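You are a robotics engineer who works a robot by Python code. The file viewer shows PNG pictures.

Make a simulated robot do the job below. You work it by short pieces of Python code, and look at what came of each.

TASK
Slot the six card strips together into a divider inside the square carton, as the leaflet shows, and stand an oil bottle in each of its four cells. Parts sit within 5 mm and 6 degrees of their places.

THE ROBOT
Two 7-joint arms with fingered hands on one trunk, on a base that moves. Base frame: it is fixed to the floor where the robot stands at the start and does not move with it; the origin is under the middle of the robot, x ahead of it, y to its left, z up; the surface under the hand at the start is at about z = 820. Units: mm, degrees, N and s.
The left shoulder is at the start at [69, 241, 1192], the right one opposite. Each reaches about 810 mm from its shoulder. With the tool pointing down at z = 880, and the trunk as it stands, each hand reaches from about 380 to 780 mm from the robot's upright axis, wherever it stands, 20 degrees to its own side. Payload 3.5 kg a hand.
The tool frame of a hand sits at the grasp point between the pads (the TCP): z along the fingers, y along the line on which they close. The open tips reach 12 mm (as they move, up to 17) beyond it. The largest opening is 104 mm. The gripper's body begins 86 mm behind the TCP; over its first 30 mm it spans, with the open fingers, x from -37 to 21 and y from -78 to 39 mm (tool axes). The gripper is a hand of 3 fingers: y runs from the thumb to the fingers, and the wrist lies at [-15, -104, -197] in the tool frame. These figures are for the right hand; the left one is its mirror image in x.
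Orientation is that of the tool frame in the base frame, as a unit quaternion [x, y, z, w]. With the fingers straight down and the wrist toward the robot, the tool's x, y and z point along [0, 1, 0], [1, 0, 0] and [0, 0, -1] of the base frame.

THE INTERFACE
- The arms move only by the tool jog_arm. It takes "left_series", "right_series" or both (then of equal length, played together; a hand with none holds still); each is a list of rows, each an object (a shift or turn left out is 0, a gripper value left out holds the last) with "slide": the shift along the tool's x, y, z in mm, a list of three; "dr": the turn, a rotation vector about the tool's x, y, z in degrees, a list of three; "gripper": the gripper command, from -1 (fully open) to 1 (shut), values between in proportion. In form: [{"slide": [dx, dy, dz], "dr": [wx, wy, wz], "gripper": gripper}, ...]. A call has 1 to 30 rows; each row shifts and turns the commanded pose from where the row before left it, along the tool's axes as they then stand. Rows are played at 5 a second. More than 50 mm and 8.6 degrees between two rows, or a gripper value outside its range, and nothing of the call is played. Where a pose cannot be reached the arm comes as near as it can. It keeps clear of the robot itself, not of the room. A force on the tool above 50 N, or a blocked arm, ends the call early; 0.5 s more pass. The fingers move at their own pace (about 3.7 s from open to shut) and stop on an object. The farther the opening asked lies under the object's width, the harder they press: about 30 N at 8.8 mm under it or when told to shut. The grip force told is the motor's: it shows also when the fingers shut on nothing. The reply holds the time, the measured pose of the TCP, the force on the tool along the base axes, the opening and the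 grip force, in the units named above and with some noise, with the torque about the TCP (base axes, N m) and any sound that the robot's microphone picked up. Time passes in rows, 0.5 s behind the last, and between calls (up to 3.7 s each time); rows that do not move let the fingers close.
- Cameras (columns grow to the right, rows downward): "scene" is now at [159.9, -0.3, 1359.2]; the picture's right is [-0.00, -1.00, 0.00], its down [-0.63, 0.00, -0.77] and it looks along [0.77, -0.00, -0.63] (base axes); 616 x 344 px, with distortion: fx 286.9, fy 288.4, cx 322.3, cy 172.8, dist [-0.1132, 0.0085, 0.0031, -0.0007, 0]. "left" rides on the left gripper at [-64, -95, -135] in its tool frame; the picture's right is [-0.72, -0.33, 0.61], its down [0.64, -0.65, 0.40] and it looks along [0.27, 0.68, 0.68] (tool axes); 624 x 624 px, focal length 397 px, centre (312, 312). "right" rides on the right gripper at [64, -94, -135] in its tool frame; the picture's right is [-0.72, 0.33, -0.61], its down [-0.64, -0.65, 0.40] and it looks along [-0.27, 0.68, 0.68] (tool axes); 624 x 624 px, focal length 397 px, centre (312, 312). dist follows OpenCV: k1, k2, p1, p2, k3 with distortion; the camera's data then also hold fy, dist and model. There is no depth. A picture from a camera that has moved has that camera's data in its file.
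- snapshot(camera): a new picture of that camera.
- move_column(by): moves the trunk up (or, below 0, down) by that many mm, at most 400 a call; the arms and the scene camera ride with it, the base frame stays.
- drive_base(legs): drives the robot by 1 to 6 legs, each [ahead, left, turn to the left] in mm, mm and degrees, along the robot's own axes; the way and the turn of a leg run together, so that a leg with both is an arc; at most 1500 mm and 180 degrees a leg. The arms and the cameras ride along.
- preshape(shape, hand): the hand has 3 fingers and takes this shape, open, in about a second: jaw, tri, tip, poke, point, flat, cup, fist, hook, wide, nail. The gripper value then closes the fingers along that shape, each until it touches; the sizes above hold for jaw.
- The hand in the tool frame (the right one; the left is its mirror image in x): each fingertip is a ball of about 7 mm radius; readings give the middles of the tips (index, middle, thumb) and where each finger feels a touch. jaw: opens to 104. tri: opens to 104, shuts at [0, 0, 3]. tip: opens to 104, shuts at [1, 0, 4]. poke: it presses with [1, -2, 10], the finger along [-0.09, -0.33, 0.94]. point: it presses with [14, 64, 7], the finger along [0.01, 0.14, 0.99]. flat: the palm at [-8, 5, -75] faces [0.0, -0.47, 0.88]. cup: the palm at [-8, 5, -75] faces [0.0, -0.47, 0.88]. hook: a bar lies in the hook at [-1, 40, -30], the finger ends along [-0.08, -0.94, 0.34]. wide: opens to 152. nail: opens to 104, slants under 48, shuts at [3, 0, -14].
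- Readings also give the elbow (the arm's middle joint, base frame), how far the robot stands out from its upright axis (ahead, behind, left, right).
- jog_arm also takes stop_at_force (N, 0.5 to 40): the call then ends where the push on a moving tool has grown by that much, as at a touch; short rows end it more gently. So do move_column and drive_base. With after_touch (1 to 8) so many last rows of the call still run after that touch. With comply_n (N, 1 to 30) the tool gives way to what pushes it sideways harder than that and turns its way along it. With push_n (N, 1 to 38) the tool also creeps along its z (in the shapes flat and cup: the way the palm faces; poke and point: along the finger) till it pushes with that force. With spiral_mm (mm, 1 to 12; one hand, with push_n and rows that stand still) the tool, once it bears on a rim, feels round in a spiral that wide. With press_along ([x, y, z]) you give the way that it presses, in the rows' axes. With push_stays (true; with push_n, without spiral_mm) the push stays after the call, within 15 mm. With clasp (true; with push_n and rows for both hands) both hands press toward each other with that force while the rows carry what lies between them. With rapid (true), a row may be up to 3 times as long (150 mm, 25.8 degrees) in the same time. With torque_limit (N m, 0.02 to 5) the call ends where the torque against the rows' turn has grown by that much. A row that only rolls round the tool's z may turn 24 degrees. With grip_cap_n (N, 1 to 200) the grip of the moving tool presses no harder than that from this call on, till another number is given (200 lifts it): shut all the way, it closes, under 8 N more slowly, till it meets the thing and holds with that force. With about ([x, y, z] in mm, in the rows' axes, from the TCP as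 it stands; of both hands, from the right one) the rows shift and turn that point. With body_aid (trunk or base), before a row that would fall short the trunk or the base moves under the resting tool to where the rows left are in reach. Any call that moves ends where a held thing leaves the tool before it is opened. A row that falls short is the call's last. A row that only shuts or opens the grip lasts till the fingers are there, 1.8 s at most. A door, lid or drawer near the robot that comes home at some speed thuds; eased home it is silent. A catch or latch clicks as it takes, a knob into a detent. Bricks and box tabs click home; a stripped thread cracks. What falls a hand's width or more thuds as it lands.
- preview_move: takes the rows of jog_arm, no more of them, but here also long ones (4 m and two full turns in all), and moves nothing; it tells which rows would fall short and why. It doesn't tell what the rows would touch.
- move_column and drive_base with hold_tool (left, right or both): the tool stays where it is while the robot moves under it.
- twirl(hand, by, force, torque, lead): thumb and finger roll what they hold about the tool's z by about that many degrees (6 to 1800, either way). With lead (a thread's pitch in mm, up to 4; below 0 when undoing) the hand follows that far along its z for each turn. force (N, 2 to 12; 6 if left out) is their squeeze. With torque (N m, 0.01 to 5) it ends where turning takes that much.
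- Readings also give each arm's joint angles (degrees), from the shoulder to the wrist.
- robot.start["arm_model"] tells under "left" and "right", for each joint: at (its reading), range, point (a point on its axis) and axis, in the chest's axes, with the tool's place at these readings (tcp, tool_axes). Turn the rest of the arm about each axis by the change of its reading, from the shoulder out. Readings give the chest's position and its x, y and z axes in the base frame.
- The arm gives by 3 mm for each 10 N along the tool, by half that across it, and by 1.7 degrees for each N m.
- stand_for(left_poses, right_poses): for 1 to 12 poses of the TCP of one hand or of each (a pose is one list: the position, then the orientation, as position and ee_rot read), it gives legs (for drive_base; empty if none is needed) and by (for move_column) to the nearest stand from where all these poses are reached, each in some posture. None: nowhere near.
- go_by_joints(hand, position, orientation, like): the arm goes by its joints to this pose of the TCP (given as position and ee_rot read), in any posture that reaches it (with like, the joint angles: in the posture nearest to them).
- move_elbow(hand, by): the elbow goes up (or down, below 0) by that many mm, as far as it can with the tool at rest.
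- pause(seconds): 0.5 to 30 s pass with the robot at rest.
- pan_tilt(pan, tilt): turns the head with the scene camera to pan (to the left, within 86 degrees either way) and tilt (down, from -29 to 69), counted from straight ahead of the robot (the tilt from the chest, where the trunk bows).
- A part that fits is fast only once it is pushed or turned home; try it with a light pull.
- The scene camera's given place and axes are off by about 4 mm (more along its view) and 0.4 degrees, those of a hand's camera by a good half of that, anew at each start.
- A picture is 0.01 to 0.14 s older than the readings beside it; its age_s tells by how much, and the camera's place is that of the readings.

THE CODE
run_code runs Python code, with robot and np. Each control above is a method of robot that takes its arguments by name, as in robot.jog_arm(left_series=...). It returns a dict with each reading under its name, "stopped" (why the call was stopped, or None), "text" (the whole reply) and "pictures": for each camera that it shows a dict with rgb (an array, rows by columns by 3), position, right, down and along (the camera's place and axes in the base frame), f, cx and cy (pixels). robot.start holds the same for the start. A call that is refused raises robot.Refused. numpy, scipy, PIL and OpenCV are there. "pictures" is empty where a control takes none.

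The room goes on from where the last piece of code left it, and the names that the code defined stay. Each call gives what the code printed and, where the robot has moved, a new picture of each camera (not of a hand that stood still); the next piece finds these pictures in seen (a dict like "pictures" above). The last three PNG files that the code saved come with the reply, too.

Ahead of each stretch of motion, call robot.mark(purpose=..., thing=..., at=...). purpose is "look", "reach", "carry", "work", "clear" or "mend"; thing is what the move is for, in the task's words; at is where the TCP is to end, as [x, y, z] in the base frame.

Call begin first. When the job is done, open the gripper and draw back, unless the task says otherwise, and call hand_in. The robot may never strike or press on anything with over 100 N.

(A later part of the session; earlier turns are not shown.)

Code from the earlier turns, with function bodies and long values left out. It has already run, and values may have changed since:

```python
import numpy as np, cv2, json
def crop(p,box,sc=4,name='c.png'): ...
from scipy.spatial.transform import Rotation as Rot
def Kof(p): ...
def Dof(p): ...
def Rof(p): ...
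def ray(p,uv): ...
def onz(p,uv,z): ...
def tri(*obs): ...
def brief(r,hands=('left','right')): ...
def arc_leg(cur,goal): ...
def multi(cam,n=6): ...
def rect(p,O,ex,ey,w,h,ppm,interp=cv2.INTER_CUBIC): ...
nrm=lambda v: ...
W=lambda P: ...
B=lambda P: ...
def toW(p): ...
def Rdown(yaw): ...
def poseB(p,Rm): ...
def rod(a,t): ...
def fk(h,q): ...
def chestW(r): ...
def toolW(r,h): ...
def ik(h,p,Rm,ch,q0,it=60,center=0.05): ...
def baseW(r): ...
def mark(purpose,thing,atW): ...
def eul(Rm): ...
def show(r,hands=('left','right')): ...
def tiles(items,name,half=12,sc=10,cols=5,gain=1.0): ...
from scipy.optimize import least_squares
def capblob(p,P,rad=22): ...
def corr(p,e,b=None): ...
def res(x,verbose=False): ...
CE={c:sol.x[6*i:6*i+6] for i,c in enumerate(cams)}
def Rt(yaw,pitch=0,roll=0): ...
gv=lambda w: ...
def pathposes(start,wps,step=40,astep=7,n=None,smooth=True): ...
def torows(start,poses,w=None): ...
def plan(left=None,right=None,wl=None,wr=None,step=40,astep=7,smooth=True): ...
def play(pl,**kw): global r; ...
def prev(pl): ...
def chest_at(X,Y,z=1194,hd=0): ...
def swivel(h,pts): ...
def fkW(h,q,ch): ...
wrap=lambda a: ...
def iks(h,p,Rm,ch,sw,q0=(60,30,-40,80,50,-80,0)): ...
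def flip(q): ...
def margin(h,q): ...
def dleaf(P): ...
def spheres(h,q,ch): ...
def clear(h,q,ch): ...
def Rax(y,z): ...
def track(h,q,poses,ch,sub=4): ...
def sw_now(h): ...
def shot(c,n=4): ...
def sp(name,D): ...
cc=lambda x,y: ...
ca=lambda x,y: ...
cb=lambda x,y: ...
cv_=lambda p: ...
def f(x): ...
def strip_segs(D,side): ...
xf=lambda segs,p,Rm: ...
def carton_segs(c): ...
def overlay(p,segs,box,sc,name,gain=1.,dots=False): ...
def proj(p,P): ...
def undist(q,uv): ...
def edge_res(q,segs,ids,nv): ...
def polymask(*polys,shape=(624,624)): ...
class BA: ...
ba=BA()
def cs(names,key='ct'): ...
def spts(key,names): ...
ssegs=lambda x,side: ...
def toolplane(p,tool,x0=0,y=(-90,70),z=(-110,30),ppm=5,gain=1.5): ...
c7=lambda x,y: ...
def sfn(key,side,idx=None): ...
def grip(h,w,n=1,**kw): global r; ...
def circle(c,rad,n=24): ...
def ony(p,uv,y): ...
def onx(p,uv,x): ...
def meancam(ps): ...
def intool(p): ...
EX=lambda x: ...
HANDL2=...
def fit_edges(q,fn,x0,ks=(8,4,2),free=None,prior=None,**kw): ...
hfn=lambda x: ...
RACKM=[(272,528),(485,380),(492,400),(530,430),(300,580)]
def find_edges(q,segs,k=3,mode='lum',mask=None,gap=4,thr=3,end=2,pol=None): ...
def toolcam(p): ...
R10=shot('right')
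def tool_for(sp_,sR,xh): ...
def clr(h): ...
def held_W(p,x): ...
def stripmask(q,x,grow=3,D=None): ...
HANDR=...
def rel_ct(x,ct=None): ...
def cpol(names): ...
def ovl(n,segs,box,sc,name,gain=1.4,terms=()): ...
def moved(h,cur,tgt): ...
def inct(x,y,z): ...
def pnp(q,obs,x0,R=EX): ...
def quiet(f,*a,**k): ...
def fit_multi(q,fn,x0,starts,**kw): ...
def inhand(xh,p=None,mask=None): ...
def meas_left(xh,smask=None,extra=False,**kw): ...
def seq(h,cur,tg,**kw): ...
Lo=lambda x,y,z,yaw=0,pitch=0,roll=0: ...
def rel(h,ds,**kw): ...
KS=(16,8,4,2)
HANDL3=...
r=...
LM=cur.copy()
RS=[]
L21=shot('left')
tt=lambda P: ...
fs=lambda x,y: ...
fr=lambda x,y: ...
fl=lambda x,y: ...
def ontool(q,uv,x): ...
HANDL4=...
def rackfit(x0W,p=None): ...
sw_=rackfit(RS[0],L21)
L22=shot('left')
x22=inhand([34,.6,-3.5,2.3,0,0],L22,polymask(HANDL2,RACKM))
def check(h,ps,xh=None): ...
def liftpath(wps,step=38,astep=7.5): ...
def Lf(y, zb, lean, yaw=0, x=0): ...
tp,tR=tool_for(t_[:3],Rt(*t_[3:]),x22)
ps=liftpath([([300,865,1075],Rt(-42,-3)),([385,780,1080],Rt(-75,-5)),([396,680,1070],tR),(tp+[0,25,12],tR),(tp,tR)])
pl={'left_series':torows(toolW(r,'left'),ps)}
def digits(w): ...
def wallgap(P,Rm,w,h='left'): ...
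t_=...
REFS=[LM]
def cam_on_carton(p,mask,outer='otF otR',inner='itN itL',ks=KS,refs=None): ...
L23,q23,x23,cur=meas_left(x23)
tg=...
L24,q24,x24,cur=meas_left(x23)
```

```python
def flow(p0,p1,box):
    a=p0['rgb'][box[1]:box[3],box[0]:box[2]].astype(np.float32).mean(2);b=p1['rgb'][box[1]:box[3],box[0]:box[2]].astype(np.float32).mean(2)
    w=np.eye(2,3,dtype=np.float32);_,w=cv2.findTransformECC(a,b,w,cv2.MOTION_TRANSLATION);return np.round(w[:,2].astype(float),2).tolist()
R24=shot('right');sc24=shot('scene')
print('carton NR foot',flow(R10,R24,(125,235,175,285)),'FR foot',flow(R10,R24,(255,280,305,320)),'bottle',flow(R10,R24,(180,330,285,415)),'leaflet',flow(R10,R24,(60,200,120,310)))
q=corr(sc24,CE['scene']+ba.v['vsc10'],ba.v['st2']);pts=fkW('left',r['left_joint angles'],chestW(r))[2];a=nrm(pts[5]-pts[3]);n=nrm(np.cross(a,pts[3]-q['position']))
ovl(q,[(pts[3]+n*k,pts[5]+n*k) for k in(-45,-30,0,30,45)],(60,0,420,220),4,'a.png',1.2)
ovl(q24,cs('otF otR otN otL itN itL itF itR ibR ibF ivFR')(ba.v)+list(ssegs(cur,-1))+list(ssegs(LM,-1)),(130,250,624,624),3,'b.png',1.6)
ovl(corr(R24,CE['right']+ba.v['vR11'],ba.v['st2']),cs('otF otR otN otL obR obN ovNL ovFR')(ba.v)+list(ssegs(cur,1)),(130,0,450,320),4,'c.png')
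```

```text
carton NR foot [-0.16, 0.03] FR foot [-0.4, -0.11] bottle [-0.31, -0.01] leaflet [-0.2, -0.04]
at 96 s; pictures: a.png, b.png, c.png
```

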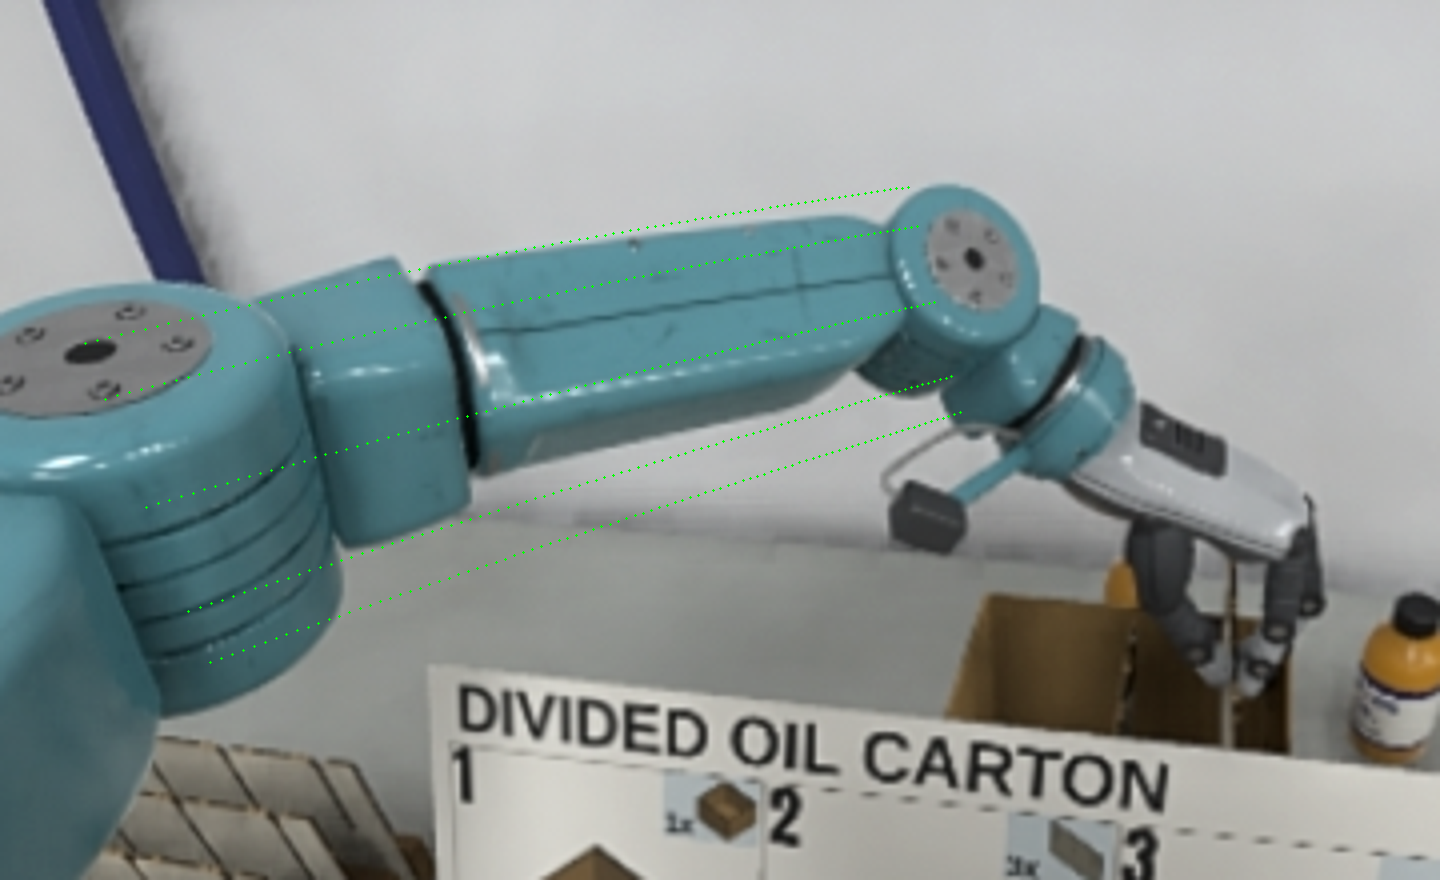

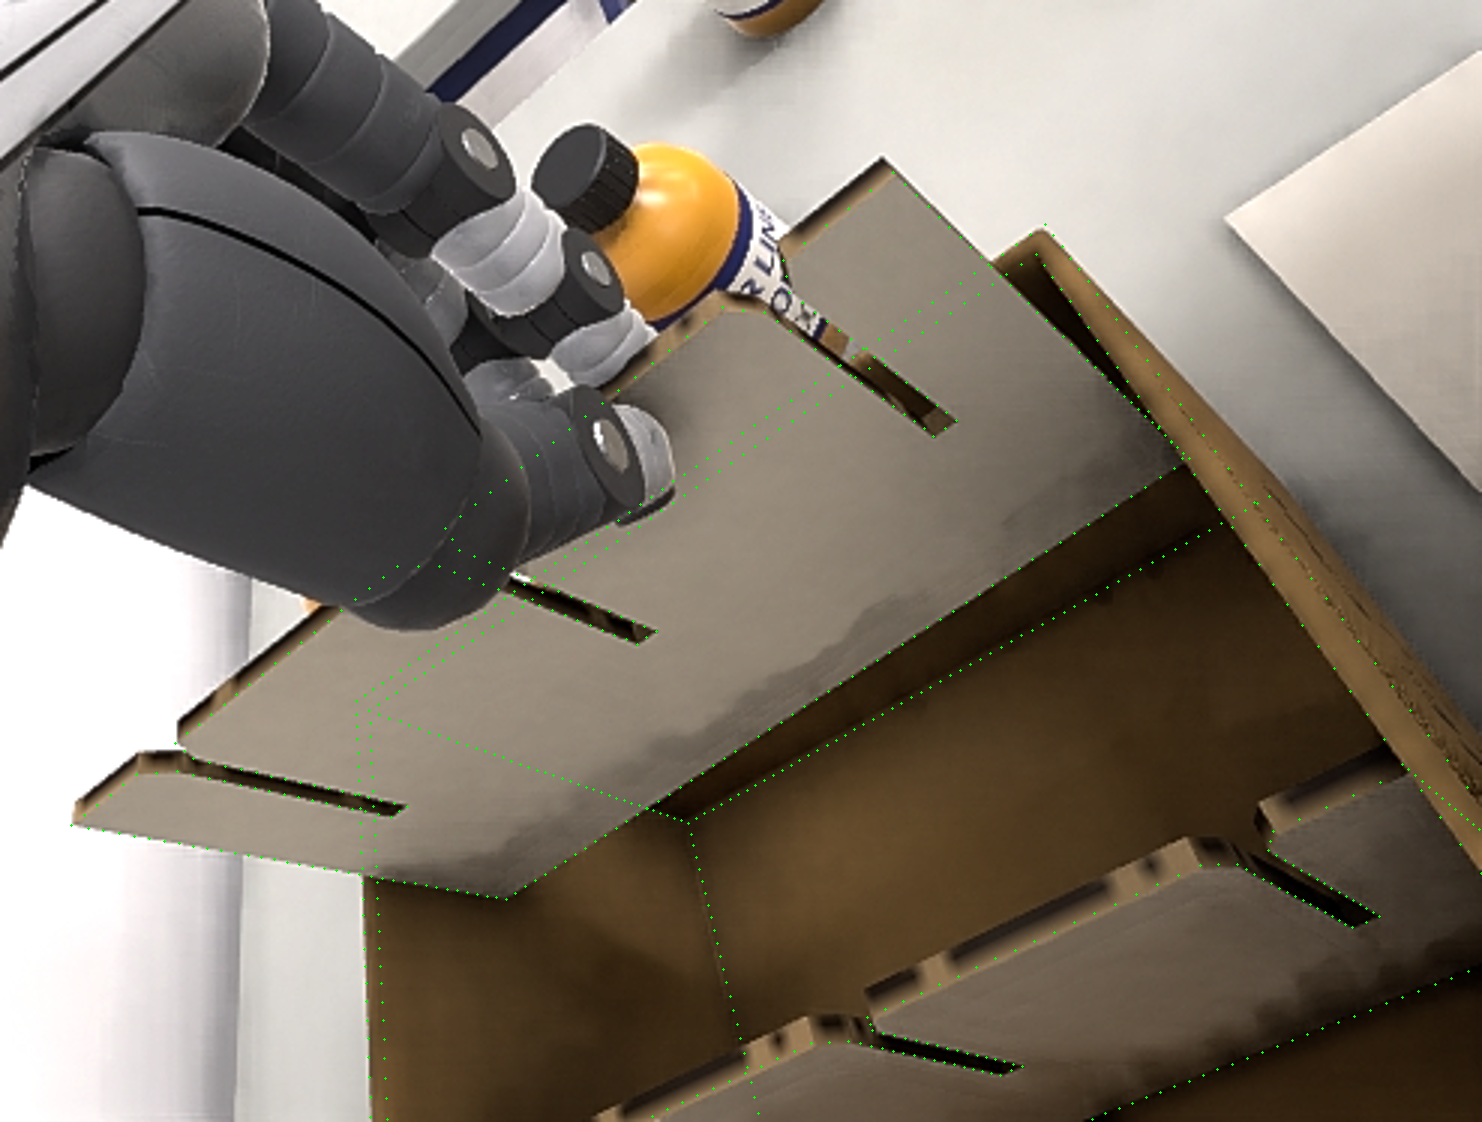

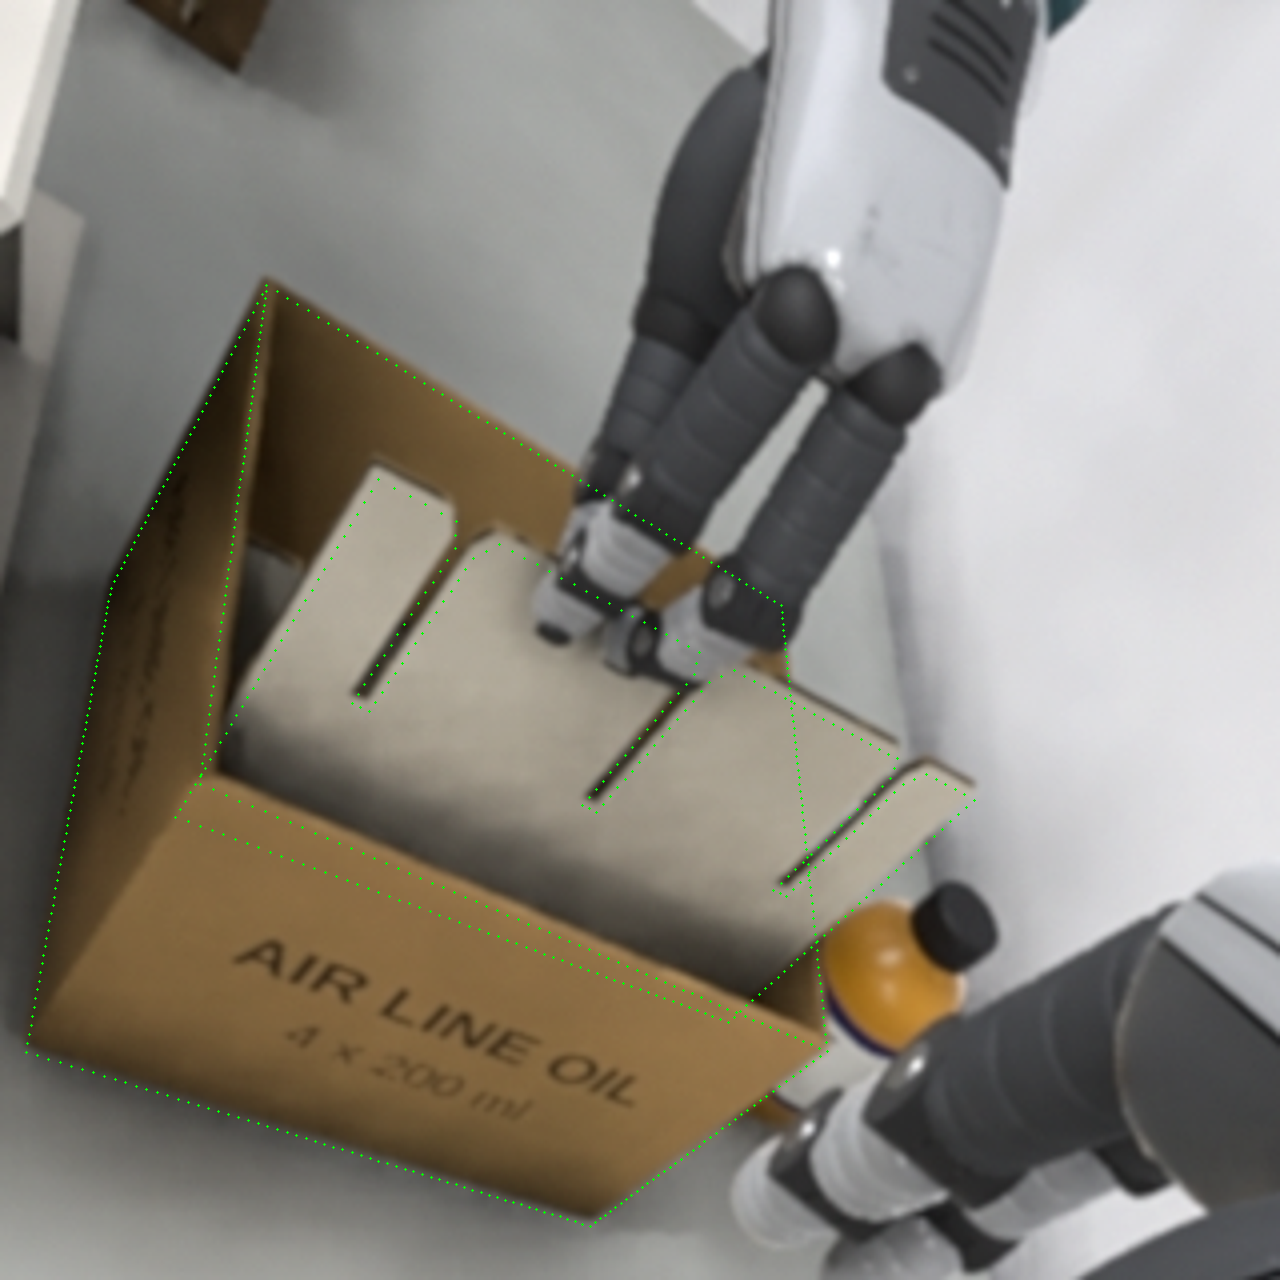

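```python
def handmask(q,h,w=None,tool=None):
    P,Rm=tool or toolW(r,h);m=np.zeros(q['rgb'].shape[:2],np.uint8);sg=np.array([1 if h=='left' else -1,1,1]);D=digits(w)
    ch=[(D['mid'][0],D['mid'][1],13),(D['mid'][1],D['mid'][2],14),(D['mid'][2],[13,35,-80],16),(D['idx'][0],D['idx'][1],13),(D['idx'][1],D['idx'][2],14),(D['idx'][2],[-10,25,-80],16),(D['th'][0],D['th'][1],13),(D['th'][1],D['th'][2],15),(D['th'][2],[-5,-28,-90],23),([5,25,-90],[15,-70,-150],38),([15,-70,-150],[15,-104,-197],45),([-64,-94,-135],[-40,-85,-150],22)]
    for a,b,rad in ch:
        for G in np.linspace(np.array(a)*sg,np.array(b)*sg,10)@Rm.T+P:
            d=(G-q['position'])@q['along']
            if d>30:u=proj(q,G)[0];cv2.circle(m,(int(u[0]),int(u[1])),int(rad*q['f']/d*np.linalg.norm(G-q['position'])/d),1,-1)
    return m>0
def hidden(q,P,others=(),m=1.5):
    c=ba.v['ct'];o=q['position']
    if P[2]<c[4]-1:
        X=P+(o-P)*(c[4]-P[2])/(o[2]-P[2]);a=np.radians(c[2]);d=X[:2]-c[:2];d=np.array([d[0]*np.cos(a)+d[1]*np.sin(a),-d[0]*np.sin(a)+d[1]*np.cos(a)])
        if np.abs(d).max()>c[3]/2-c[6]-m:return True
    for p0,Rm in others:
        a=(P-p0)@Rm;b=(o-p0)@Rm
        for f in(-2,2):
            if (a[1]-f)*(b[1]-f)<0:
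                X=a+(b-a)*(f-a[1])/(b[1]-a[1])
                if abs(X[0])<88.5+m and -2*m<X[2]<110+2*m:return True
    return False
OWN={'left':polymask(HANDL3),'right':polymask(HANDR,[(333,220),(380,220),(380,280),(333,280)],[(312,268),(340,262),(340,290),(312,290)])}
CE_NAMES={'left':('otF otR','itN itL'),'right':('otL otF obR obN ovNL ovFR','')}
def joint(views,xs,fixed=None,ks=(4,2,2),xsig=(5,5,5,3,3,3),w=None,names=None,own=None,verbose=True):
    # views: list of (camera dict with a good first guess, sigma scale); xs: free strip poses
    fixed=REFS if fixed is None else fixed;nv=len(views);xs=np.array(xs,float).reshape(-1,6);z=np.r_[np.zeros(6*nv),xs.ravel()];z0=z.copy()
    sig=np.r_[np.concatenate([np.array([2,2,2,.15,.15,.15])*sc_ for q,sc_ in views]),(np.ones((len(xs),6))*np.array(xsig)).ravel()]
    ms=[(own or OWN)[q['cam']]|handmask(q,'left' if q['cam']=='right' else 'right',w) for q,_ in views]
    for k in ks:
        E=[];allx=list(z[6*nv:].reshape(-1,6))+list(fixed);PR=[(x[:3],Rt(*x[3:])) for x in allx]
        for i,(q0,_) in enumerate(views):
            q=corr(q0,z[6*i:6*i+6]);m=ms[i];wt=1 if q['cam']=='left' else .7
            for nm,mode in zip((names or CE_NAMES)[q['cam']],('sat','red')):
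                if nm:
                    S=cs(nm)(ba.v);ids,uv=find_edges(q,S,k=k,mode=mode,mask=lambda P,u:m[int(u[1]),int(u[0])] or (P[2]>920 and hidden(q,P,PR)),pol=cpol(nm),gap=5);E.append((i,None,S,ids,undist(q,uv),wt))
            for j,x in enumerate(allx):
                dn=(q['position']-x[:3])@PR[j][1][:,1];side=np.sign(dn);S=ssegs(x,side);oth=PR[:j]+PR[j+1:];zmin=850 if j>=len(xs) else 812
                if abs(dn)<25:zmin=max(S[:,:,2].max()-1,0)
                ids,uv=find_edges(q,S,k=k,mode='blue',mask=lambda P,u:m[int(u[1]),int(u[0])] or P[2]<zmin or hidden(q,P,oth),pol='face',gap=5,thr=2);E.append((i,j if j<len(xs) else None,side if j<len(xs) else S,ids,undist(q,uv),wt))
        def f(z):
            qs=[corr(q0,z[6*i:6*i+6]) for i,(q0,_) in enumerate(views)]
            return np.r_[np.concatenate([wt*edge_res(qs[i],S if j is None else ssegs(z[6*(nv+j):6*(nv+j+1)],S),ids,n) for i,j,S,ids,n,wt in E]),.7*(z-z0)/sig]
        o=least_squares(f,z,loss='soft_l1',f_scale=.4,max_nfev=25);z=o.x
    X=z[6*nv:].reshape(-1,6)
    if verbose:
        print('views',np.round(z[:6*nv],2).tolist(),'n',[len(e[3]) for e in E],'med',round(float(np.median(np.abs(o.fun))),2))
        for x in X:print('strip',np.round(x,2).tolist());rel_ct(x)
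    return [corr(q0,z[6*i:6*i+6]) for i,(q0,_) in enumerate(views)],X
def staticR():
    q=dict(ba.cam('R11'));q['rgb']=shot('right')['rgb'];return q
(qL,qR),(cur,)=joint([(q24,1),(staticR(),.3)],[cur])
```

```text
views [0.32, 0.11, -0.0, 0.03, -0.05, 0.05, 0.59, 0.13, 1.08, 0.01, -0.06, -0.02] n [19, 49, 202, 84, 89, 83, 1] med 0.14
strip [428.81, 407.3, 994.45, -88.28, -3.65, 0.17]
corners in carton (slotted -,+ ; plain -,+): [[-87.1, -59.0, 69.4], [89.6, -51.3, 70.0], [-86.4, -66.0, -40.2], [90.2, -58.2, -39.7]] inner half 89.13
at 96 s; pictures: none, as the robot has not moved
```

```python
tg=[Lf(-63,-43,-4.2,2),Lf(-64,-48,-4.8,1)]+[Lf(-65,z,-5.5) for z in np.linspace(-53,-112,13)]+[Lf(-65,-112,-5.5)]*2
play(seq('left',cur,tg),stop_at_force=2.5);clr('left')
def both(xh,**kw):
    p,q,xh,x=quiet(meas_left,xh,**kw);print('in hand',xh);(qL,qR),(x,)=joint([(q,1),(staticR(),.3)],[x]);return qL,qR,xh,x
qL,qR,x25,cur=both(x24)
```

```text
t 99.6 stopped None base [-190.7  421.4    0.6] chest [-141.3  421.1 1191.9] bow 7.9
  left [391.1 405.8 918. ] ypr [-89.3 -11.9   0.8] F [ 0.7 -0.8 -0.9] T [13.8  3.3  0. ] w 0.4 gf 30.0 q [91.7, 12.8, -100.6, 52.8, 139.3, -50.5, -71.9] elb [ 173.3  700.9 1153.7]
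   left_mean force [-0.14, 0.04, -0.23]
   left_touch [[-5.9, 1.1, 3.7], [9.7, 1.2, 2.9], [-0.5, -2.4, 2.6]]
   right_mean force [0.07, 0.17, 0.29]
   left joints allow a turn about the tool's z of [20.0, -40.0]
left swivel 98.3 {'upper': 71, 'fore': 14, 'wrist': 97, 'hand': 101, 'cam': 47, 'fing': 131}
in hand [34.4  0.4 -5.3  8.  -1.3  1.6]
views [0.04, 0.01, 0.01, 0.0, -0.0, 0.01, 0.9, 0.29, 0.58, 0.0, -0.01, -0.03] n [54, 77, 123, 130, 96, 29, 29] med 0.12
strip [426.93, 407.78, 922.93, -90.23, -4.86, 0.54]
corners in carton (slotted -,+ ; plain -,+): [[-89.0, -55.6, -2.6], [87.7, -53.7, -1.0], [-87.9, -64.9, -112.2], [88.9, -63.1, -110.5]] inner half 89.13
at 100 s; pictures: scene, left
```

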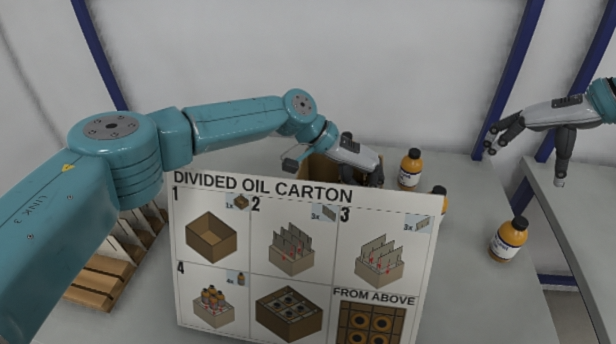

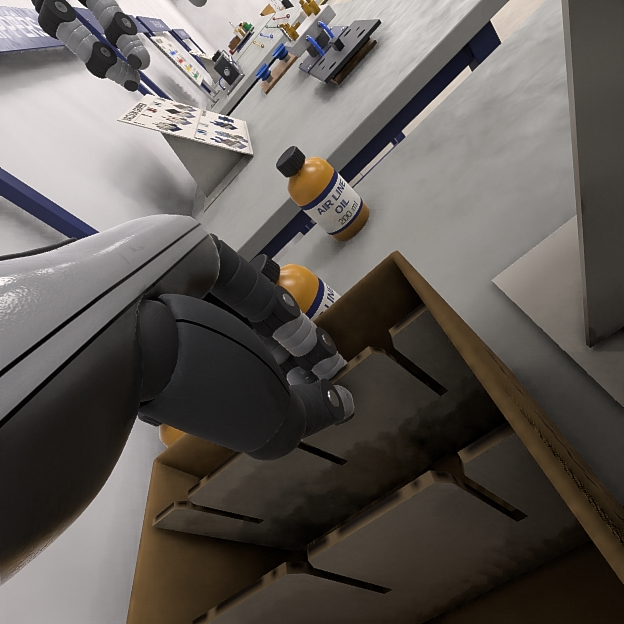

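```python
tg=[Lf(-65,z,-5.3) for z in(-112,-113.5,-115,-116.5,-118,-119,-120,-121,-122)]
play(seq('left',cur,tg),stop_at_force=2.5);clr('left')
qL,qR,x26,cur=both(x25)
def tool_true(q):
    qt=cv_(intool(q));M=Rof(q)@Rof(qt).T;return q['position']-M@qt['position'],M
print(wallgap(*tool_true(qL),None),wallgap(*tool_true(qL),8))
ovl(qR,cs('itR itN itF')(ba.v)+list(ssegs(cur,1)),(160,100,360,280),6,'a.png')
```

```text
t 102.0 stopped stopped in row 9 (left hand): the force on the tool changed by as much as was asked; the commanded pose now lies on the row's line, as far along as the tool got base [-190.7  421.4    0.6] chest [-141.5  421.1 1192.3] bow 7.9
  left [392.8 406.6 910.7] ypr [-89.8 -12.5   0.2] F [-0.   0.1  0.9] T [32.8 15.1 20. ] w 0.0 gf 29.8 q [88.8, 11.8, -96.5, 49.8, 136.3, -52.9, -72.9] elb [ 175.4  696.1 1139.3]
   left_touch [[-6.4, 0.1, 3.5], [11.0, 2.0, 2.8], [0.3, -3.4, 1.9]]
   left joints allow a turn about the tool's z of [10.0, -50.0]
   stopped in row 9 (left hand) the force on the tool changed by as much as was asked; the commanded pose now lies on the row's line, as far along as the tool got
left swivel 94.1 {'upper': 63, 'fore': 3, 'wrist': 99, 'hand': 104, 'cam': 54, 'fing': 137}
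in hand [35.1  0.2 -5.6  7.6 -1.   1.1]
views [0.16, 0.25, -0.1, 0.08, -0.04, -0.0, 0.59, 0.2, 0.63, -0.0, -0.0, -0.01] n [56, 79, 124, 137, 93, 22, 36] med 0.12
strip [428.54, 406.9, 915.45, -90.33, -5.11, 0.07]
corners in carton (slotted -,+ ; plain -,+): [[-87.4, -56.2, -9.4], [89.4, -54.8, -9.2], [-87.2, -66.0, -118.9], [89.6, -64.6, -118.7]] inner half 89.13
{'mid': (4.2, [-23.0, -64.7, -16.3]), 'idx': (12.4, [-40.0, -65.2, -16.7]), 'th': (30.4, [-34.3, -51.4, -18.7])} {'mid': (1.4, [-22.9, -68.6, -15.5]), 'idx': (9.3, [-39.9, -69.1, -15.9]), 'th': (36.0, [-34.4, -45.9, -19.9])}
at 102 s; pictures: scene, left, a.png
```

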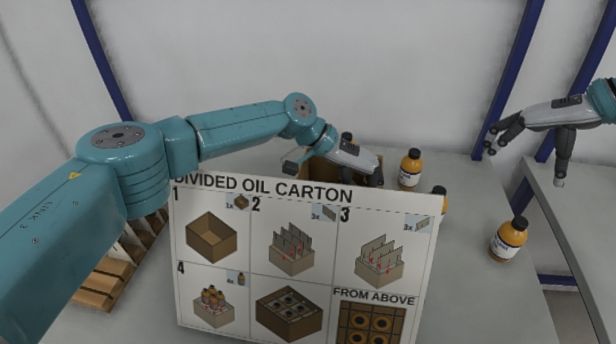

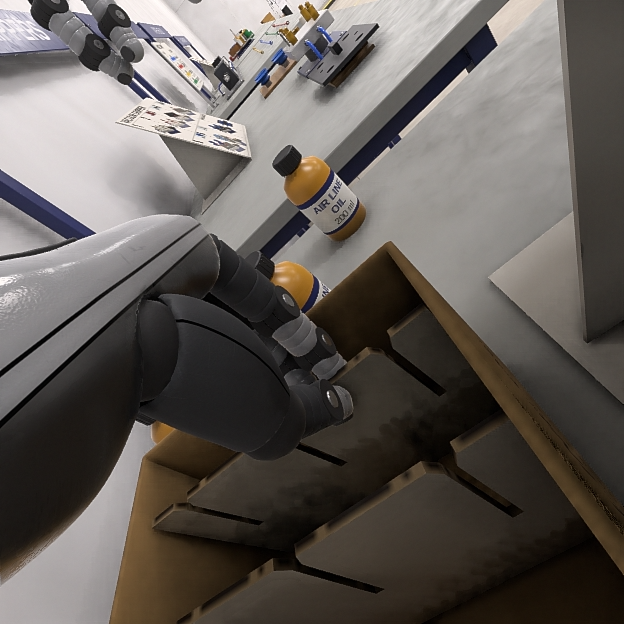

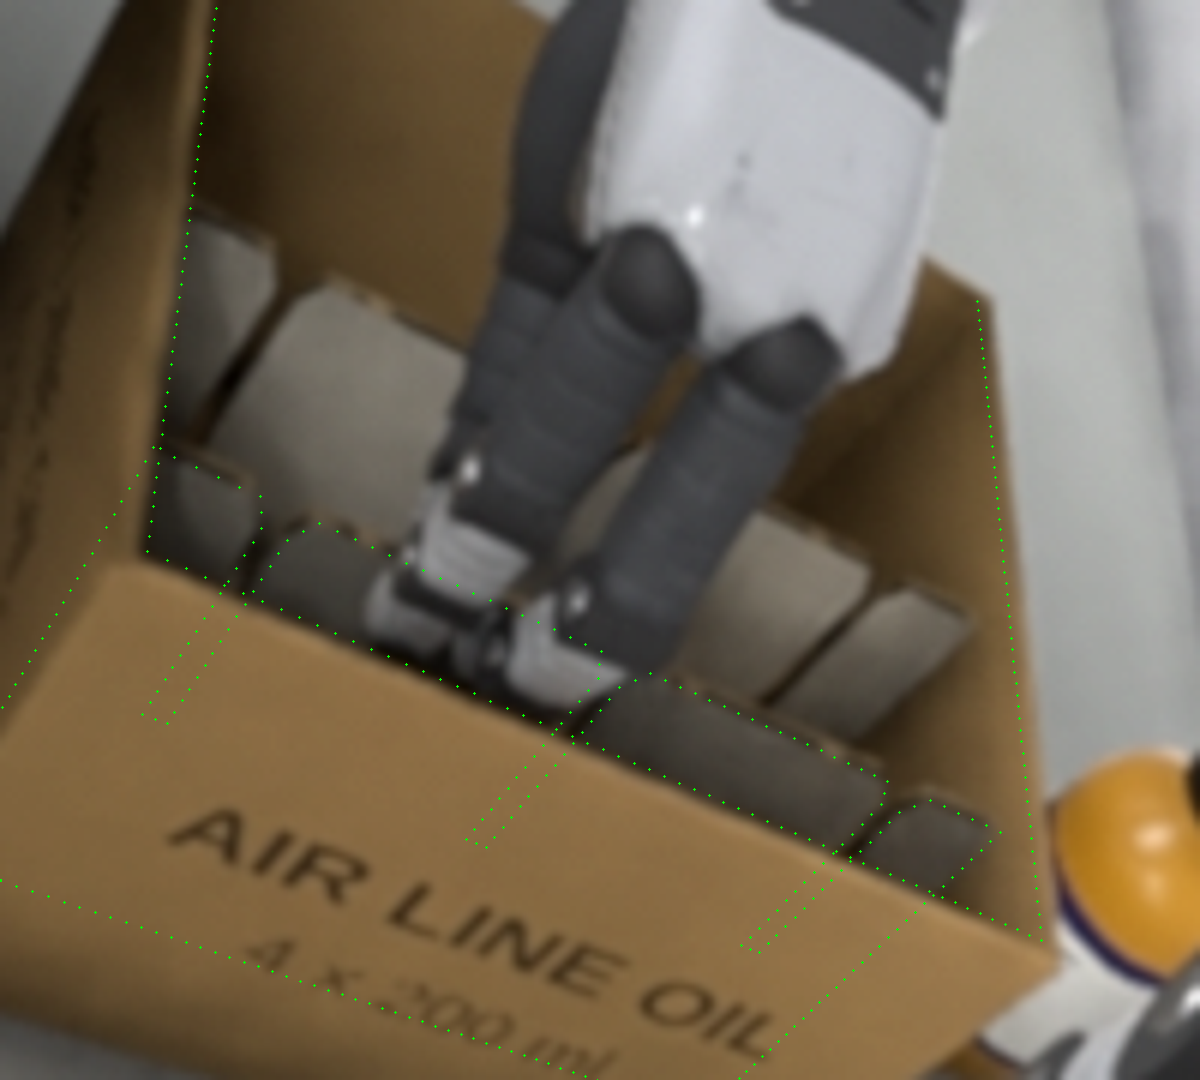

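```python
mark("work","second card strip: tip it upright",toolW(r,'left')[0]+[0,-9,8])
pl=rel('left',[[0,1.2,-.5]]);pl['left_series']+=[{'gripper':gv(8)},{}]+rel('left',[[0,0,3],[0,0,3]])['left_series']
play(pl);clr('left');print(r['left_fingertips'])
qL,qR,x27,cur=both(x26+[0,-4,5,-2,0,0],smask=polymask(HANDL3),extra=polymask(HANDL3))
print(wallgap(*tool_true(qL),8))
ovl(qL,cs('otF otR itN itL')(ba.v)+list(ssegs(cur,-1))+list(ssegs(LM,-1)),(100,220,624,624),3,'a.png',1.8)
```

```text
t 103.8 stopped None base [-190.7  421.4    0.6] chest [-141.5  421.  1192.3] bow 7.9
  left [391.6 407.3 914.7] ypr [-89.8 -12.4   0.3] F [-0.4 -0.  -0.1] T [-19.  -11.8  10. ] w 7.0 gf 0.0 q [89.4, 12.3, -96.2, 50.5, 136.0, -53.2, -72.2] elb [ 173.9  699.  1146.1]
   left joints allow a turn about the tool's z of [10.0, -50.0]
left swivel 93.9 {'upper': 65, 'fore': 8, 'wrist': 100, 'hand': 105, 'cam': 51, 'fing': 134}
[[-6.1, 11.2, 3.5], [10.7, 10.1, 4.1], [0.1, -12.0, 2.9]]
in hand [34.8  0.2  0.8  7.9 -1.2  1.8]
views [0.14, 0.19, -0.08, 0.06, -0.03, 0.02, 0.71, 0.17, 0.47, 0.0, -0.0, -0.03] n [56, 76, 125, 130, 96, 23, 32] med 0.12
strip [428.49, 408.1, 915.54, -91.18, -5.53, 0.06]
corners in carton (slotted -,+ ; plain -,+): [[-87.5, -53.7, -9.3], [89.3, -54.9, -9.1], [-87.5, -64.3, -118.7], [89.3, -65.5, -118.5]] inner half 89.13
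{'mid': (4.7, [-22.6, -66.8, -10.0]), 'idx': (12.0, [-39.6, -67.3, -10.4]), 'th': (37.7, [-34.1, -44.1, -14.5])}
at 104 s; pictures: scene, left, a.png
```

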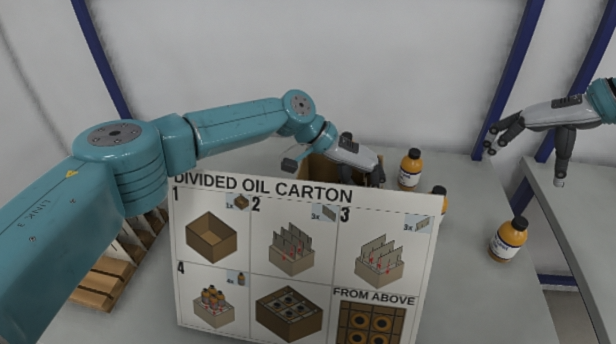

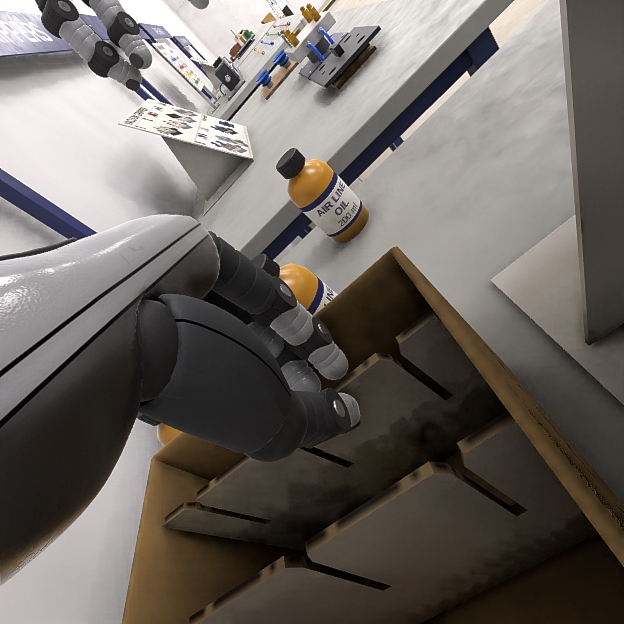

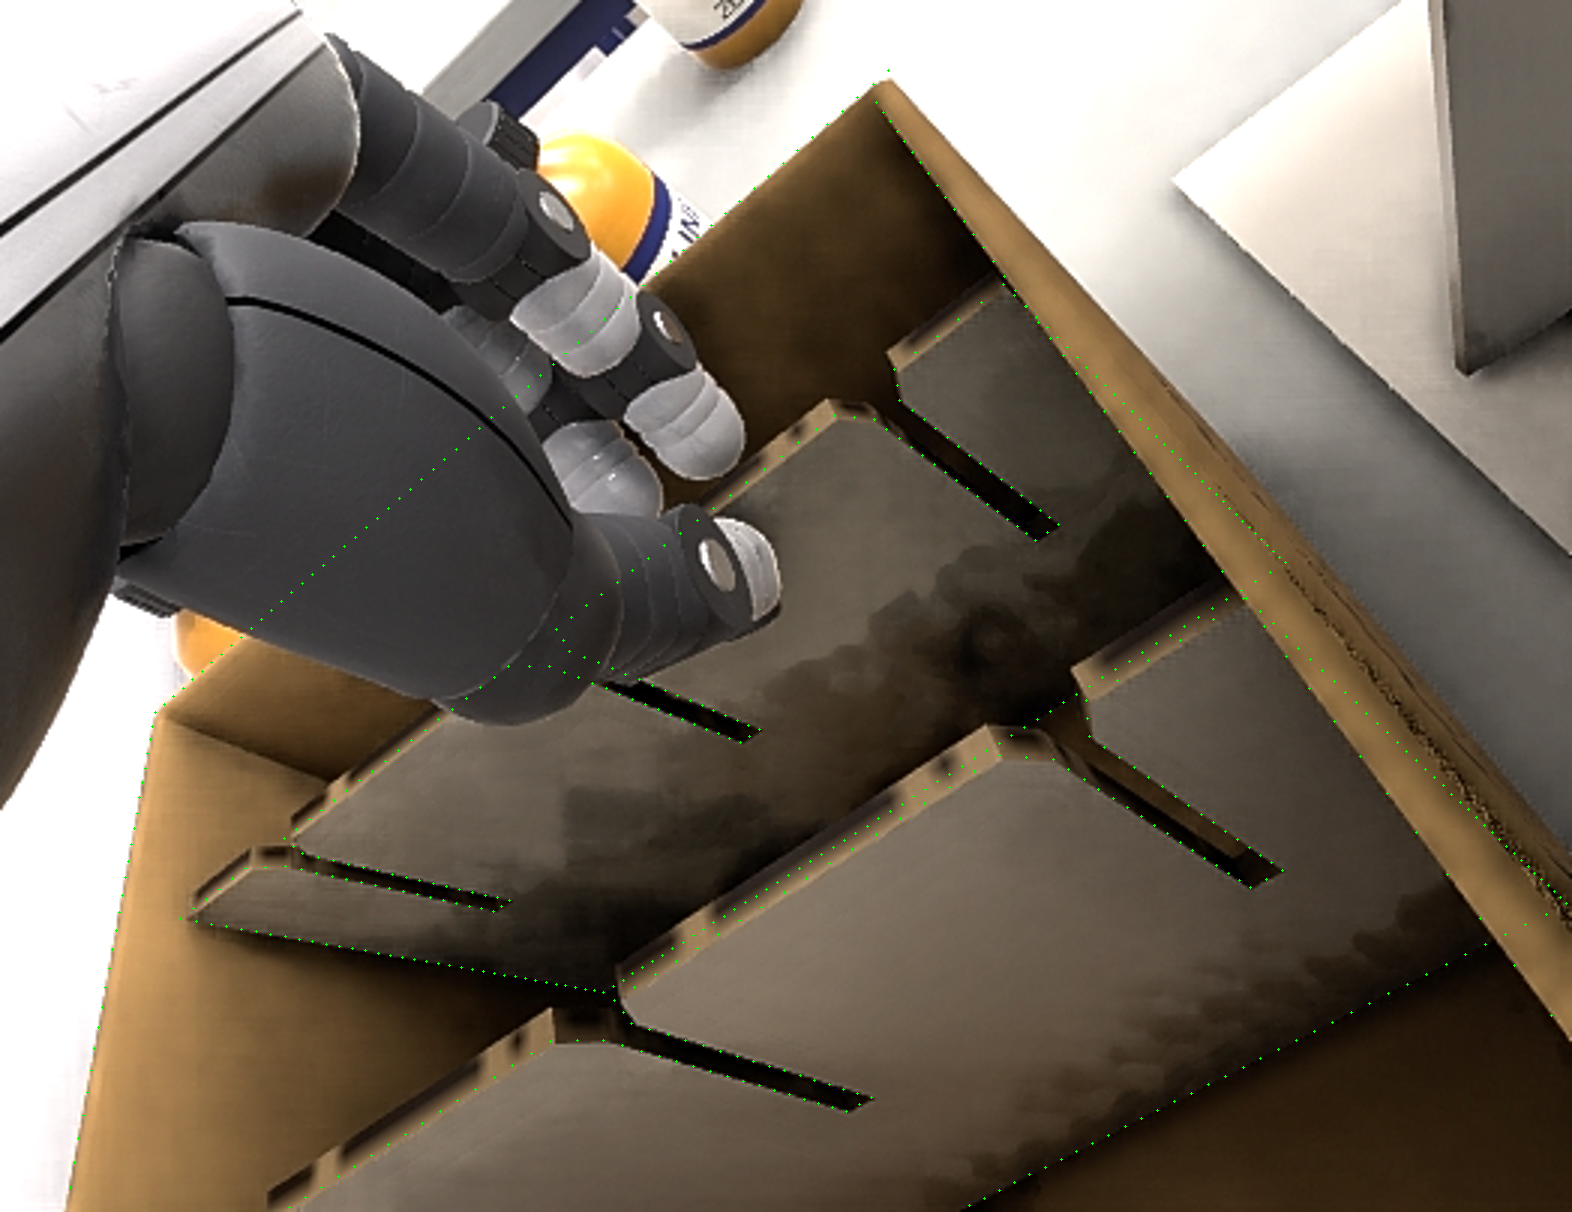

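```python
P,Rm=tool_true(qL)
for d in([0,-4,4],[0,-7.5,5],[0,-8,6],[0,-8.5,7]):print(d,wallgap(P+d,Rm,7.5))
ds=[[0,-1,1.5]]*3+[[0,-1,1]]+[[0,-.7,.25]]*2+[[0,-.5,0]]*5+[[0,0,0]]*5
if wallgap(P+np.sum(ds,0),Rm,7.5)['mid'][0]>.8:
    play(rel('left',ds));clr('left')
    qL,qR,x28,cur=both(x27+[0,3,5,4,0,0],smask=polymask(HANDL3),extra=polymask(HANDL3))
    print(wallgap(*tool_true(qL),7.5))
    ovl(qL,cs('otF otR itN itL')(ba.v)+list(ssegs(cur,-1))+list(ssegs(LM,-1)),(100,220,624,624),3,'a.png',1.8)
```

```text
[0, -4, 4] {'mid': (3.6, [-22.5, -70.6, -6.1]), 'idx': (9.1, [-39.5, -71.0, -6.5]), 'th': (33.5, [-34.0, -48.3, -10.4])}
[0, -7.5, 5] {'mid': (1.4, [-22.5, -74.1, -5.1]), 'idx': (5.9, [-39.5, -74.5, -5.5]), 'th': (30.0, [-34.0, -51.8, -9.4])}
[0, -8, 6] {'mid': (1.7, [-22.5, -74.6, -4.1]), 'idx': (5.6, [-39.5, -75.0, -4.5]), 'th': (29.5, [-34.0, -52.3, -8.4])}
[0, -8.5, 7] {'mid': (1.9, [-22.5, -75.1, -3.1]), 'idx': (5.3, [-39.5, -75.5, -3.5]), 'th': (29.0, [-34.0, -52.8, -7.4])}
t 107.1 stopped None base [-190.7  421.4    0.6] chest [-141.5  421.  1192.3] bow 7.9
  left [391.8 399.4 922.2] ypr [-89.8 -12.4   0.3] F [ 0.2 -0.3 -0.5] T [26.2 42.6 50. ] w 7.0 gf 0.0 q [89.9, 11.2, -96.0, 49.9, 135.7, -53.4, -71.2] elb [ 174.2  692.1 1144. ]
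   left_mean force [0.14, -0.17, 0.16]
   right_mean force [0.01, -0.09, -0.41]
   left joints allow a turn about the tool's z of [10.0, -50.0]
left swivel 93.7 {'upper': 66, 'fore': 12, 'wrist': 102, 'hand': 105, 'cam': 49, 'fing': 132}
in hand [34.2  1.6  6.7 12.7 -0.9  1.6]
views [-0.07, 0.01, -0.37, 0.02, 0.04, -0.01, 0.47, 0.3, 0.47, -0.0, 0.0, -0.01] n [54, 32, 137, 11, 95, 1, 39] med 0.13
strip [432.44, 390.11, 911.07, -88.89, 1.48, 1.66]
corners in carton (slotted -,+ ; plain -,+): [[-83.2, -75.1, -16.2], [93.4, -69.4, -11.1], [-80.1, -72.2, -126.1], [96.5, -66.5, -120.9]] inner half 89.13
{'mid': (-8.5, [-17.7, -82.6, -9.6]), 'idx': (-4.4, [-34.6, -83.7, -10.5]), 'th': (21.1, [-29.9, -60.7, -13.8])}
at 107 s; pictures: scene, left, a.png
```

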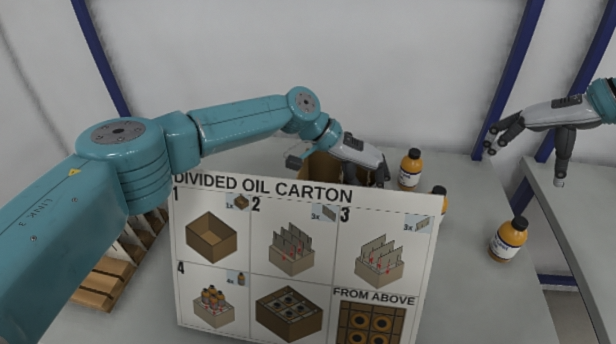

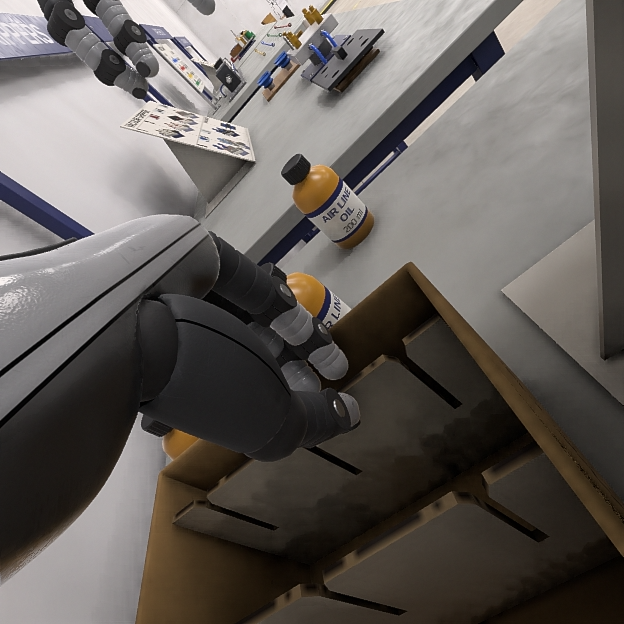

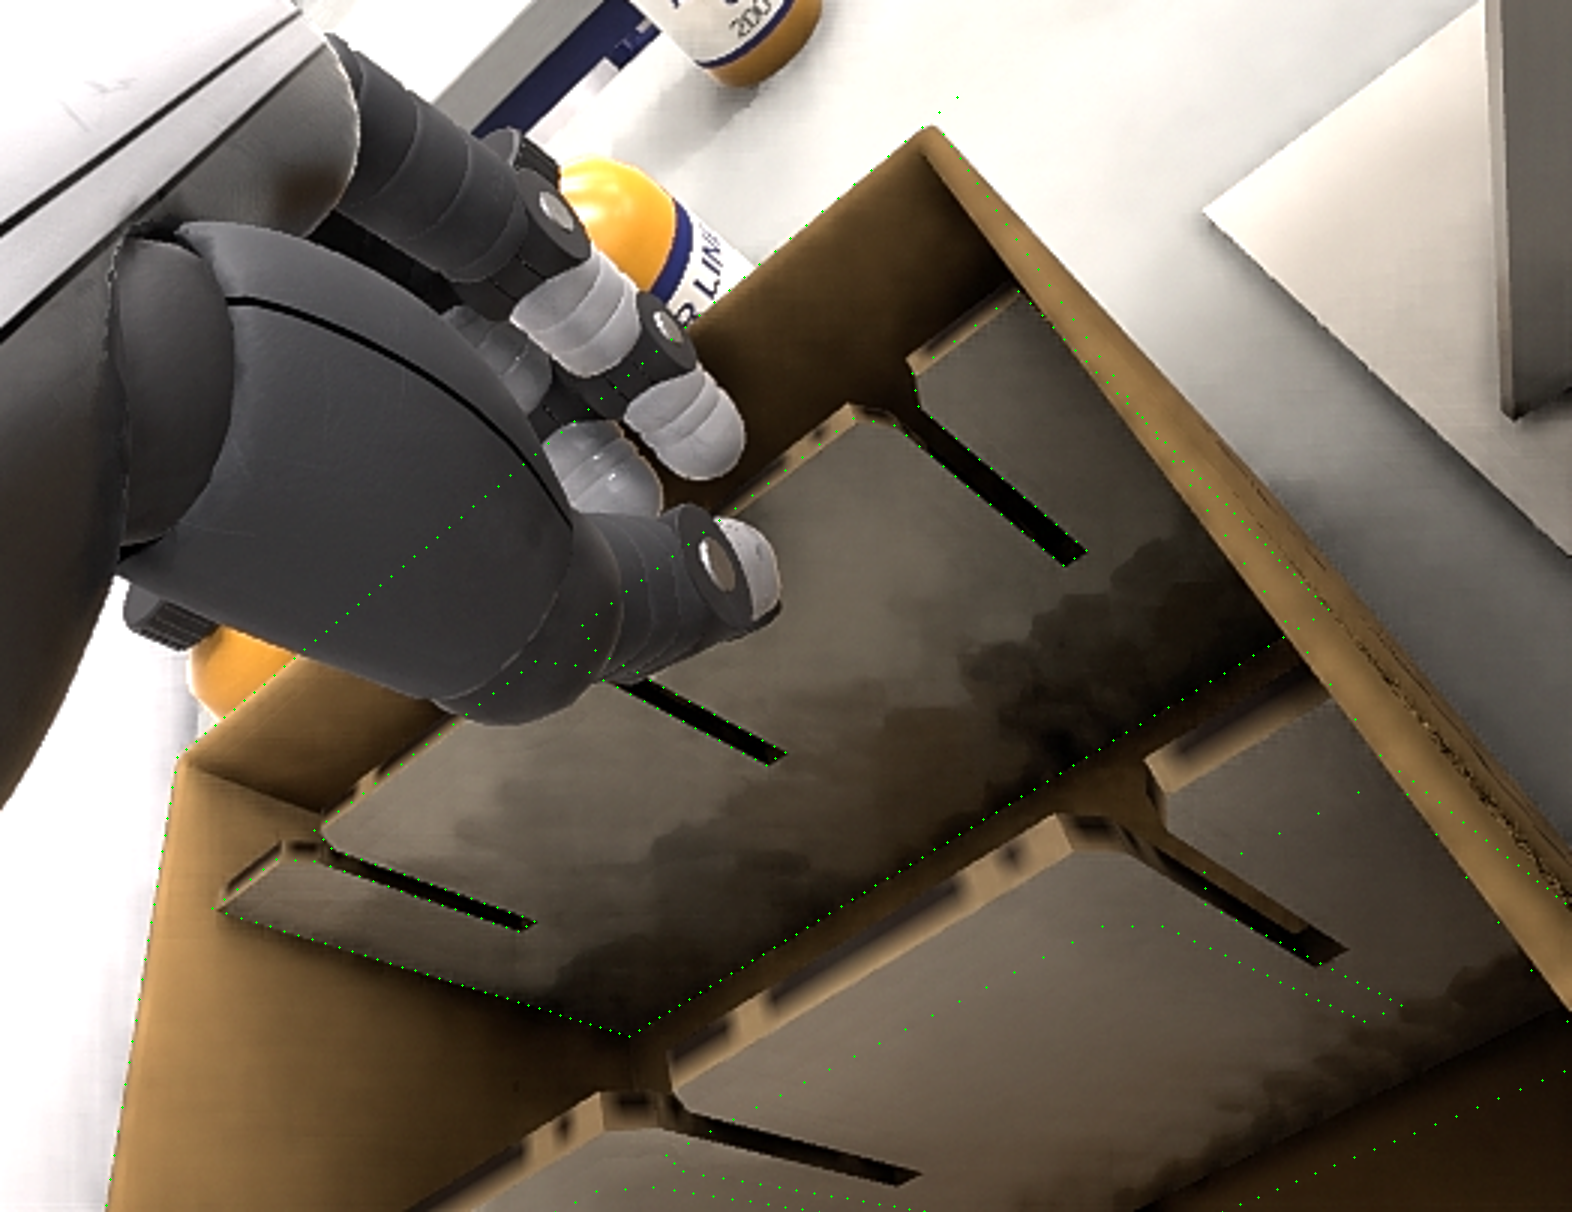

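```python
M3=dict(smask=polymask(HANDL3),extra=polymask(HANDL3),ks=(7,4,3,2))
qL,qR,x28,cur=both(x28,**M3)
print(wallgap(*tool_true(qL),7.5))
ovl(qL,cs('otF otR itN itL')(ba.v)+list(ssegs(cur,-1))+list(ssegs(LM,-1)),(100,220,624,624),3,'a.png',1.8)
```

```text
in hand [34.2  1.8  6.9 12.8 -0.9  1.7]
views [0.0, -0.03, 0.01, -0.01, 0.01, 0.01, 0.53, 0.23, 0.44, 0.0, 0.01, -0.02] n [53, 71, 135, 122, 94, 11, 39] med 0.12
strip [428.34, 396.86, 915.74, -91.16, 0.23, 0.03]
corners in carton (slotted -,+ ; plain -,+): [[-87.5, -65.0, -9.1], [89.3, -66.2, -9.0], [-87.4, -64.5, -119.0], [89.4, -65.7, -118.9]] inner half 89.13
{'mid': (1.6, [-22.1, -74.8, -4.0]), 'idx': (5.4, [-39.1, -75.3, -4.4]), 'th': (29.2, [-33.6, -52.6, -8.3])}
at 107 s; pictures: a.png
```

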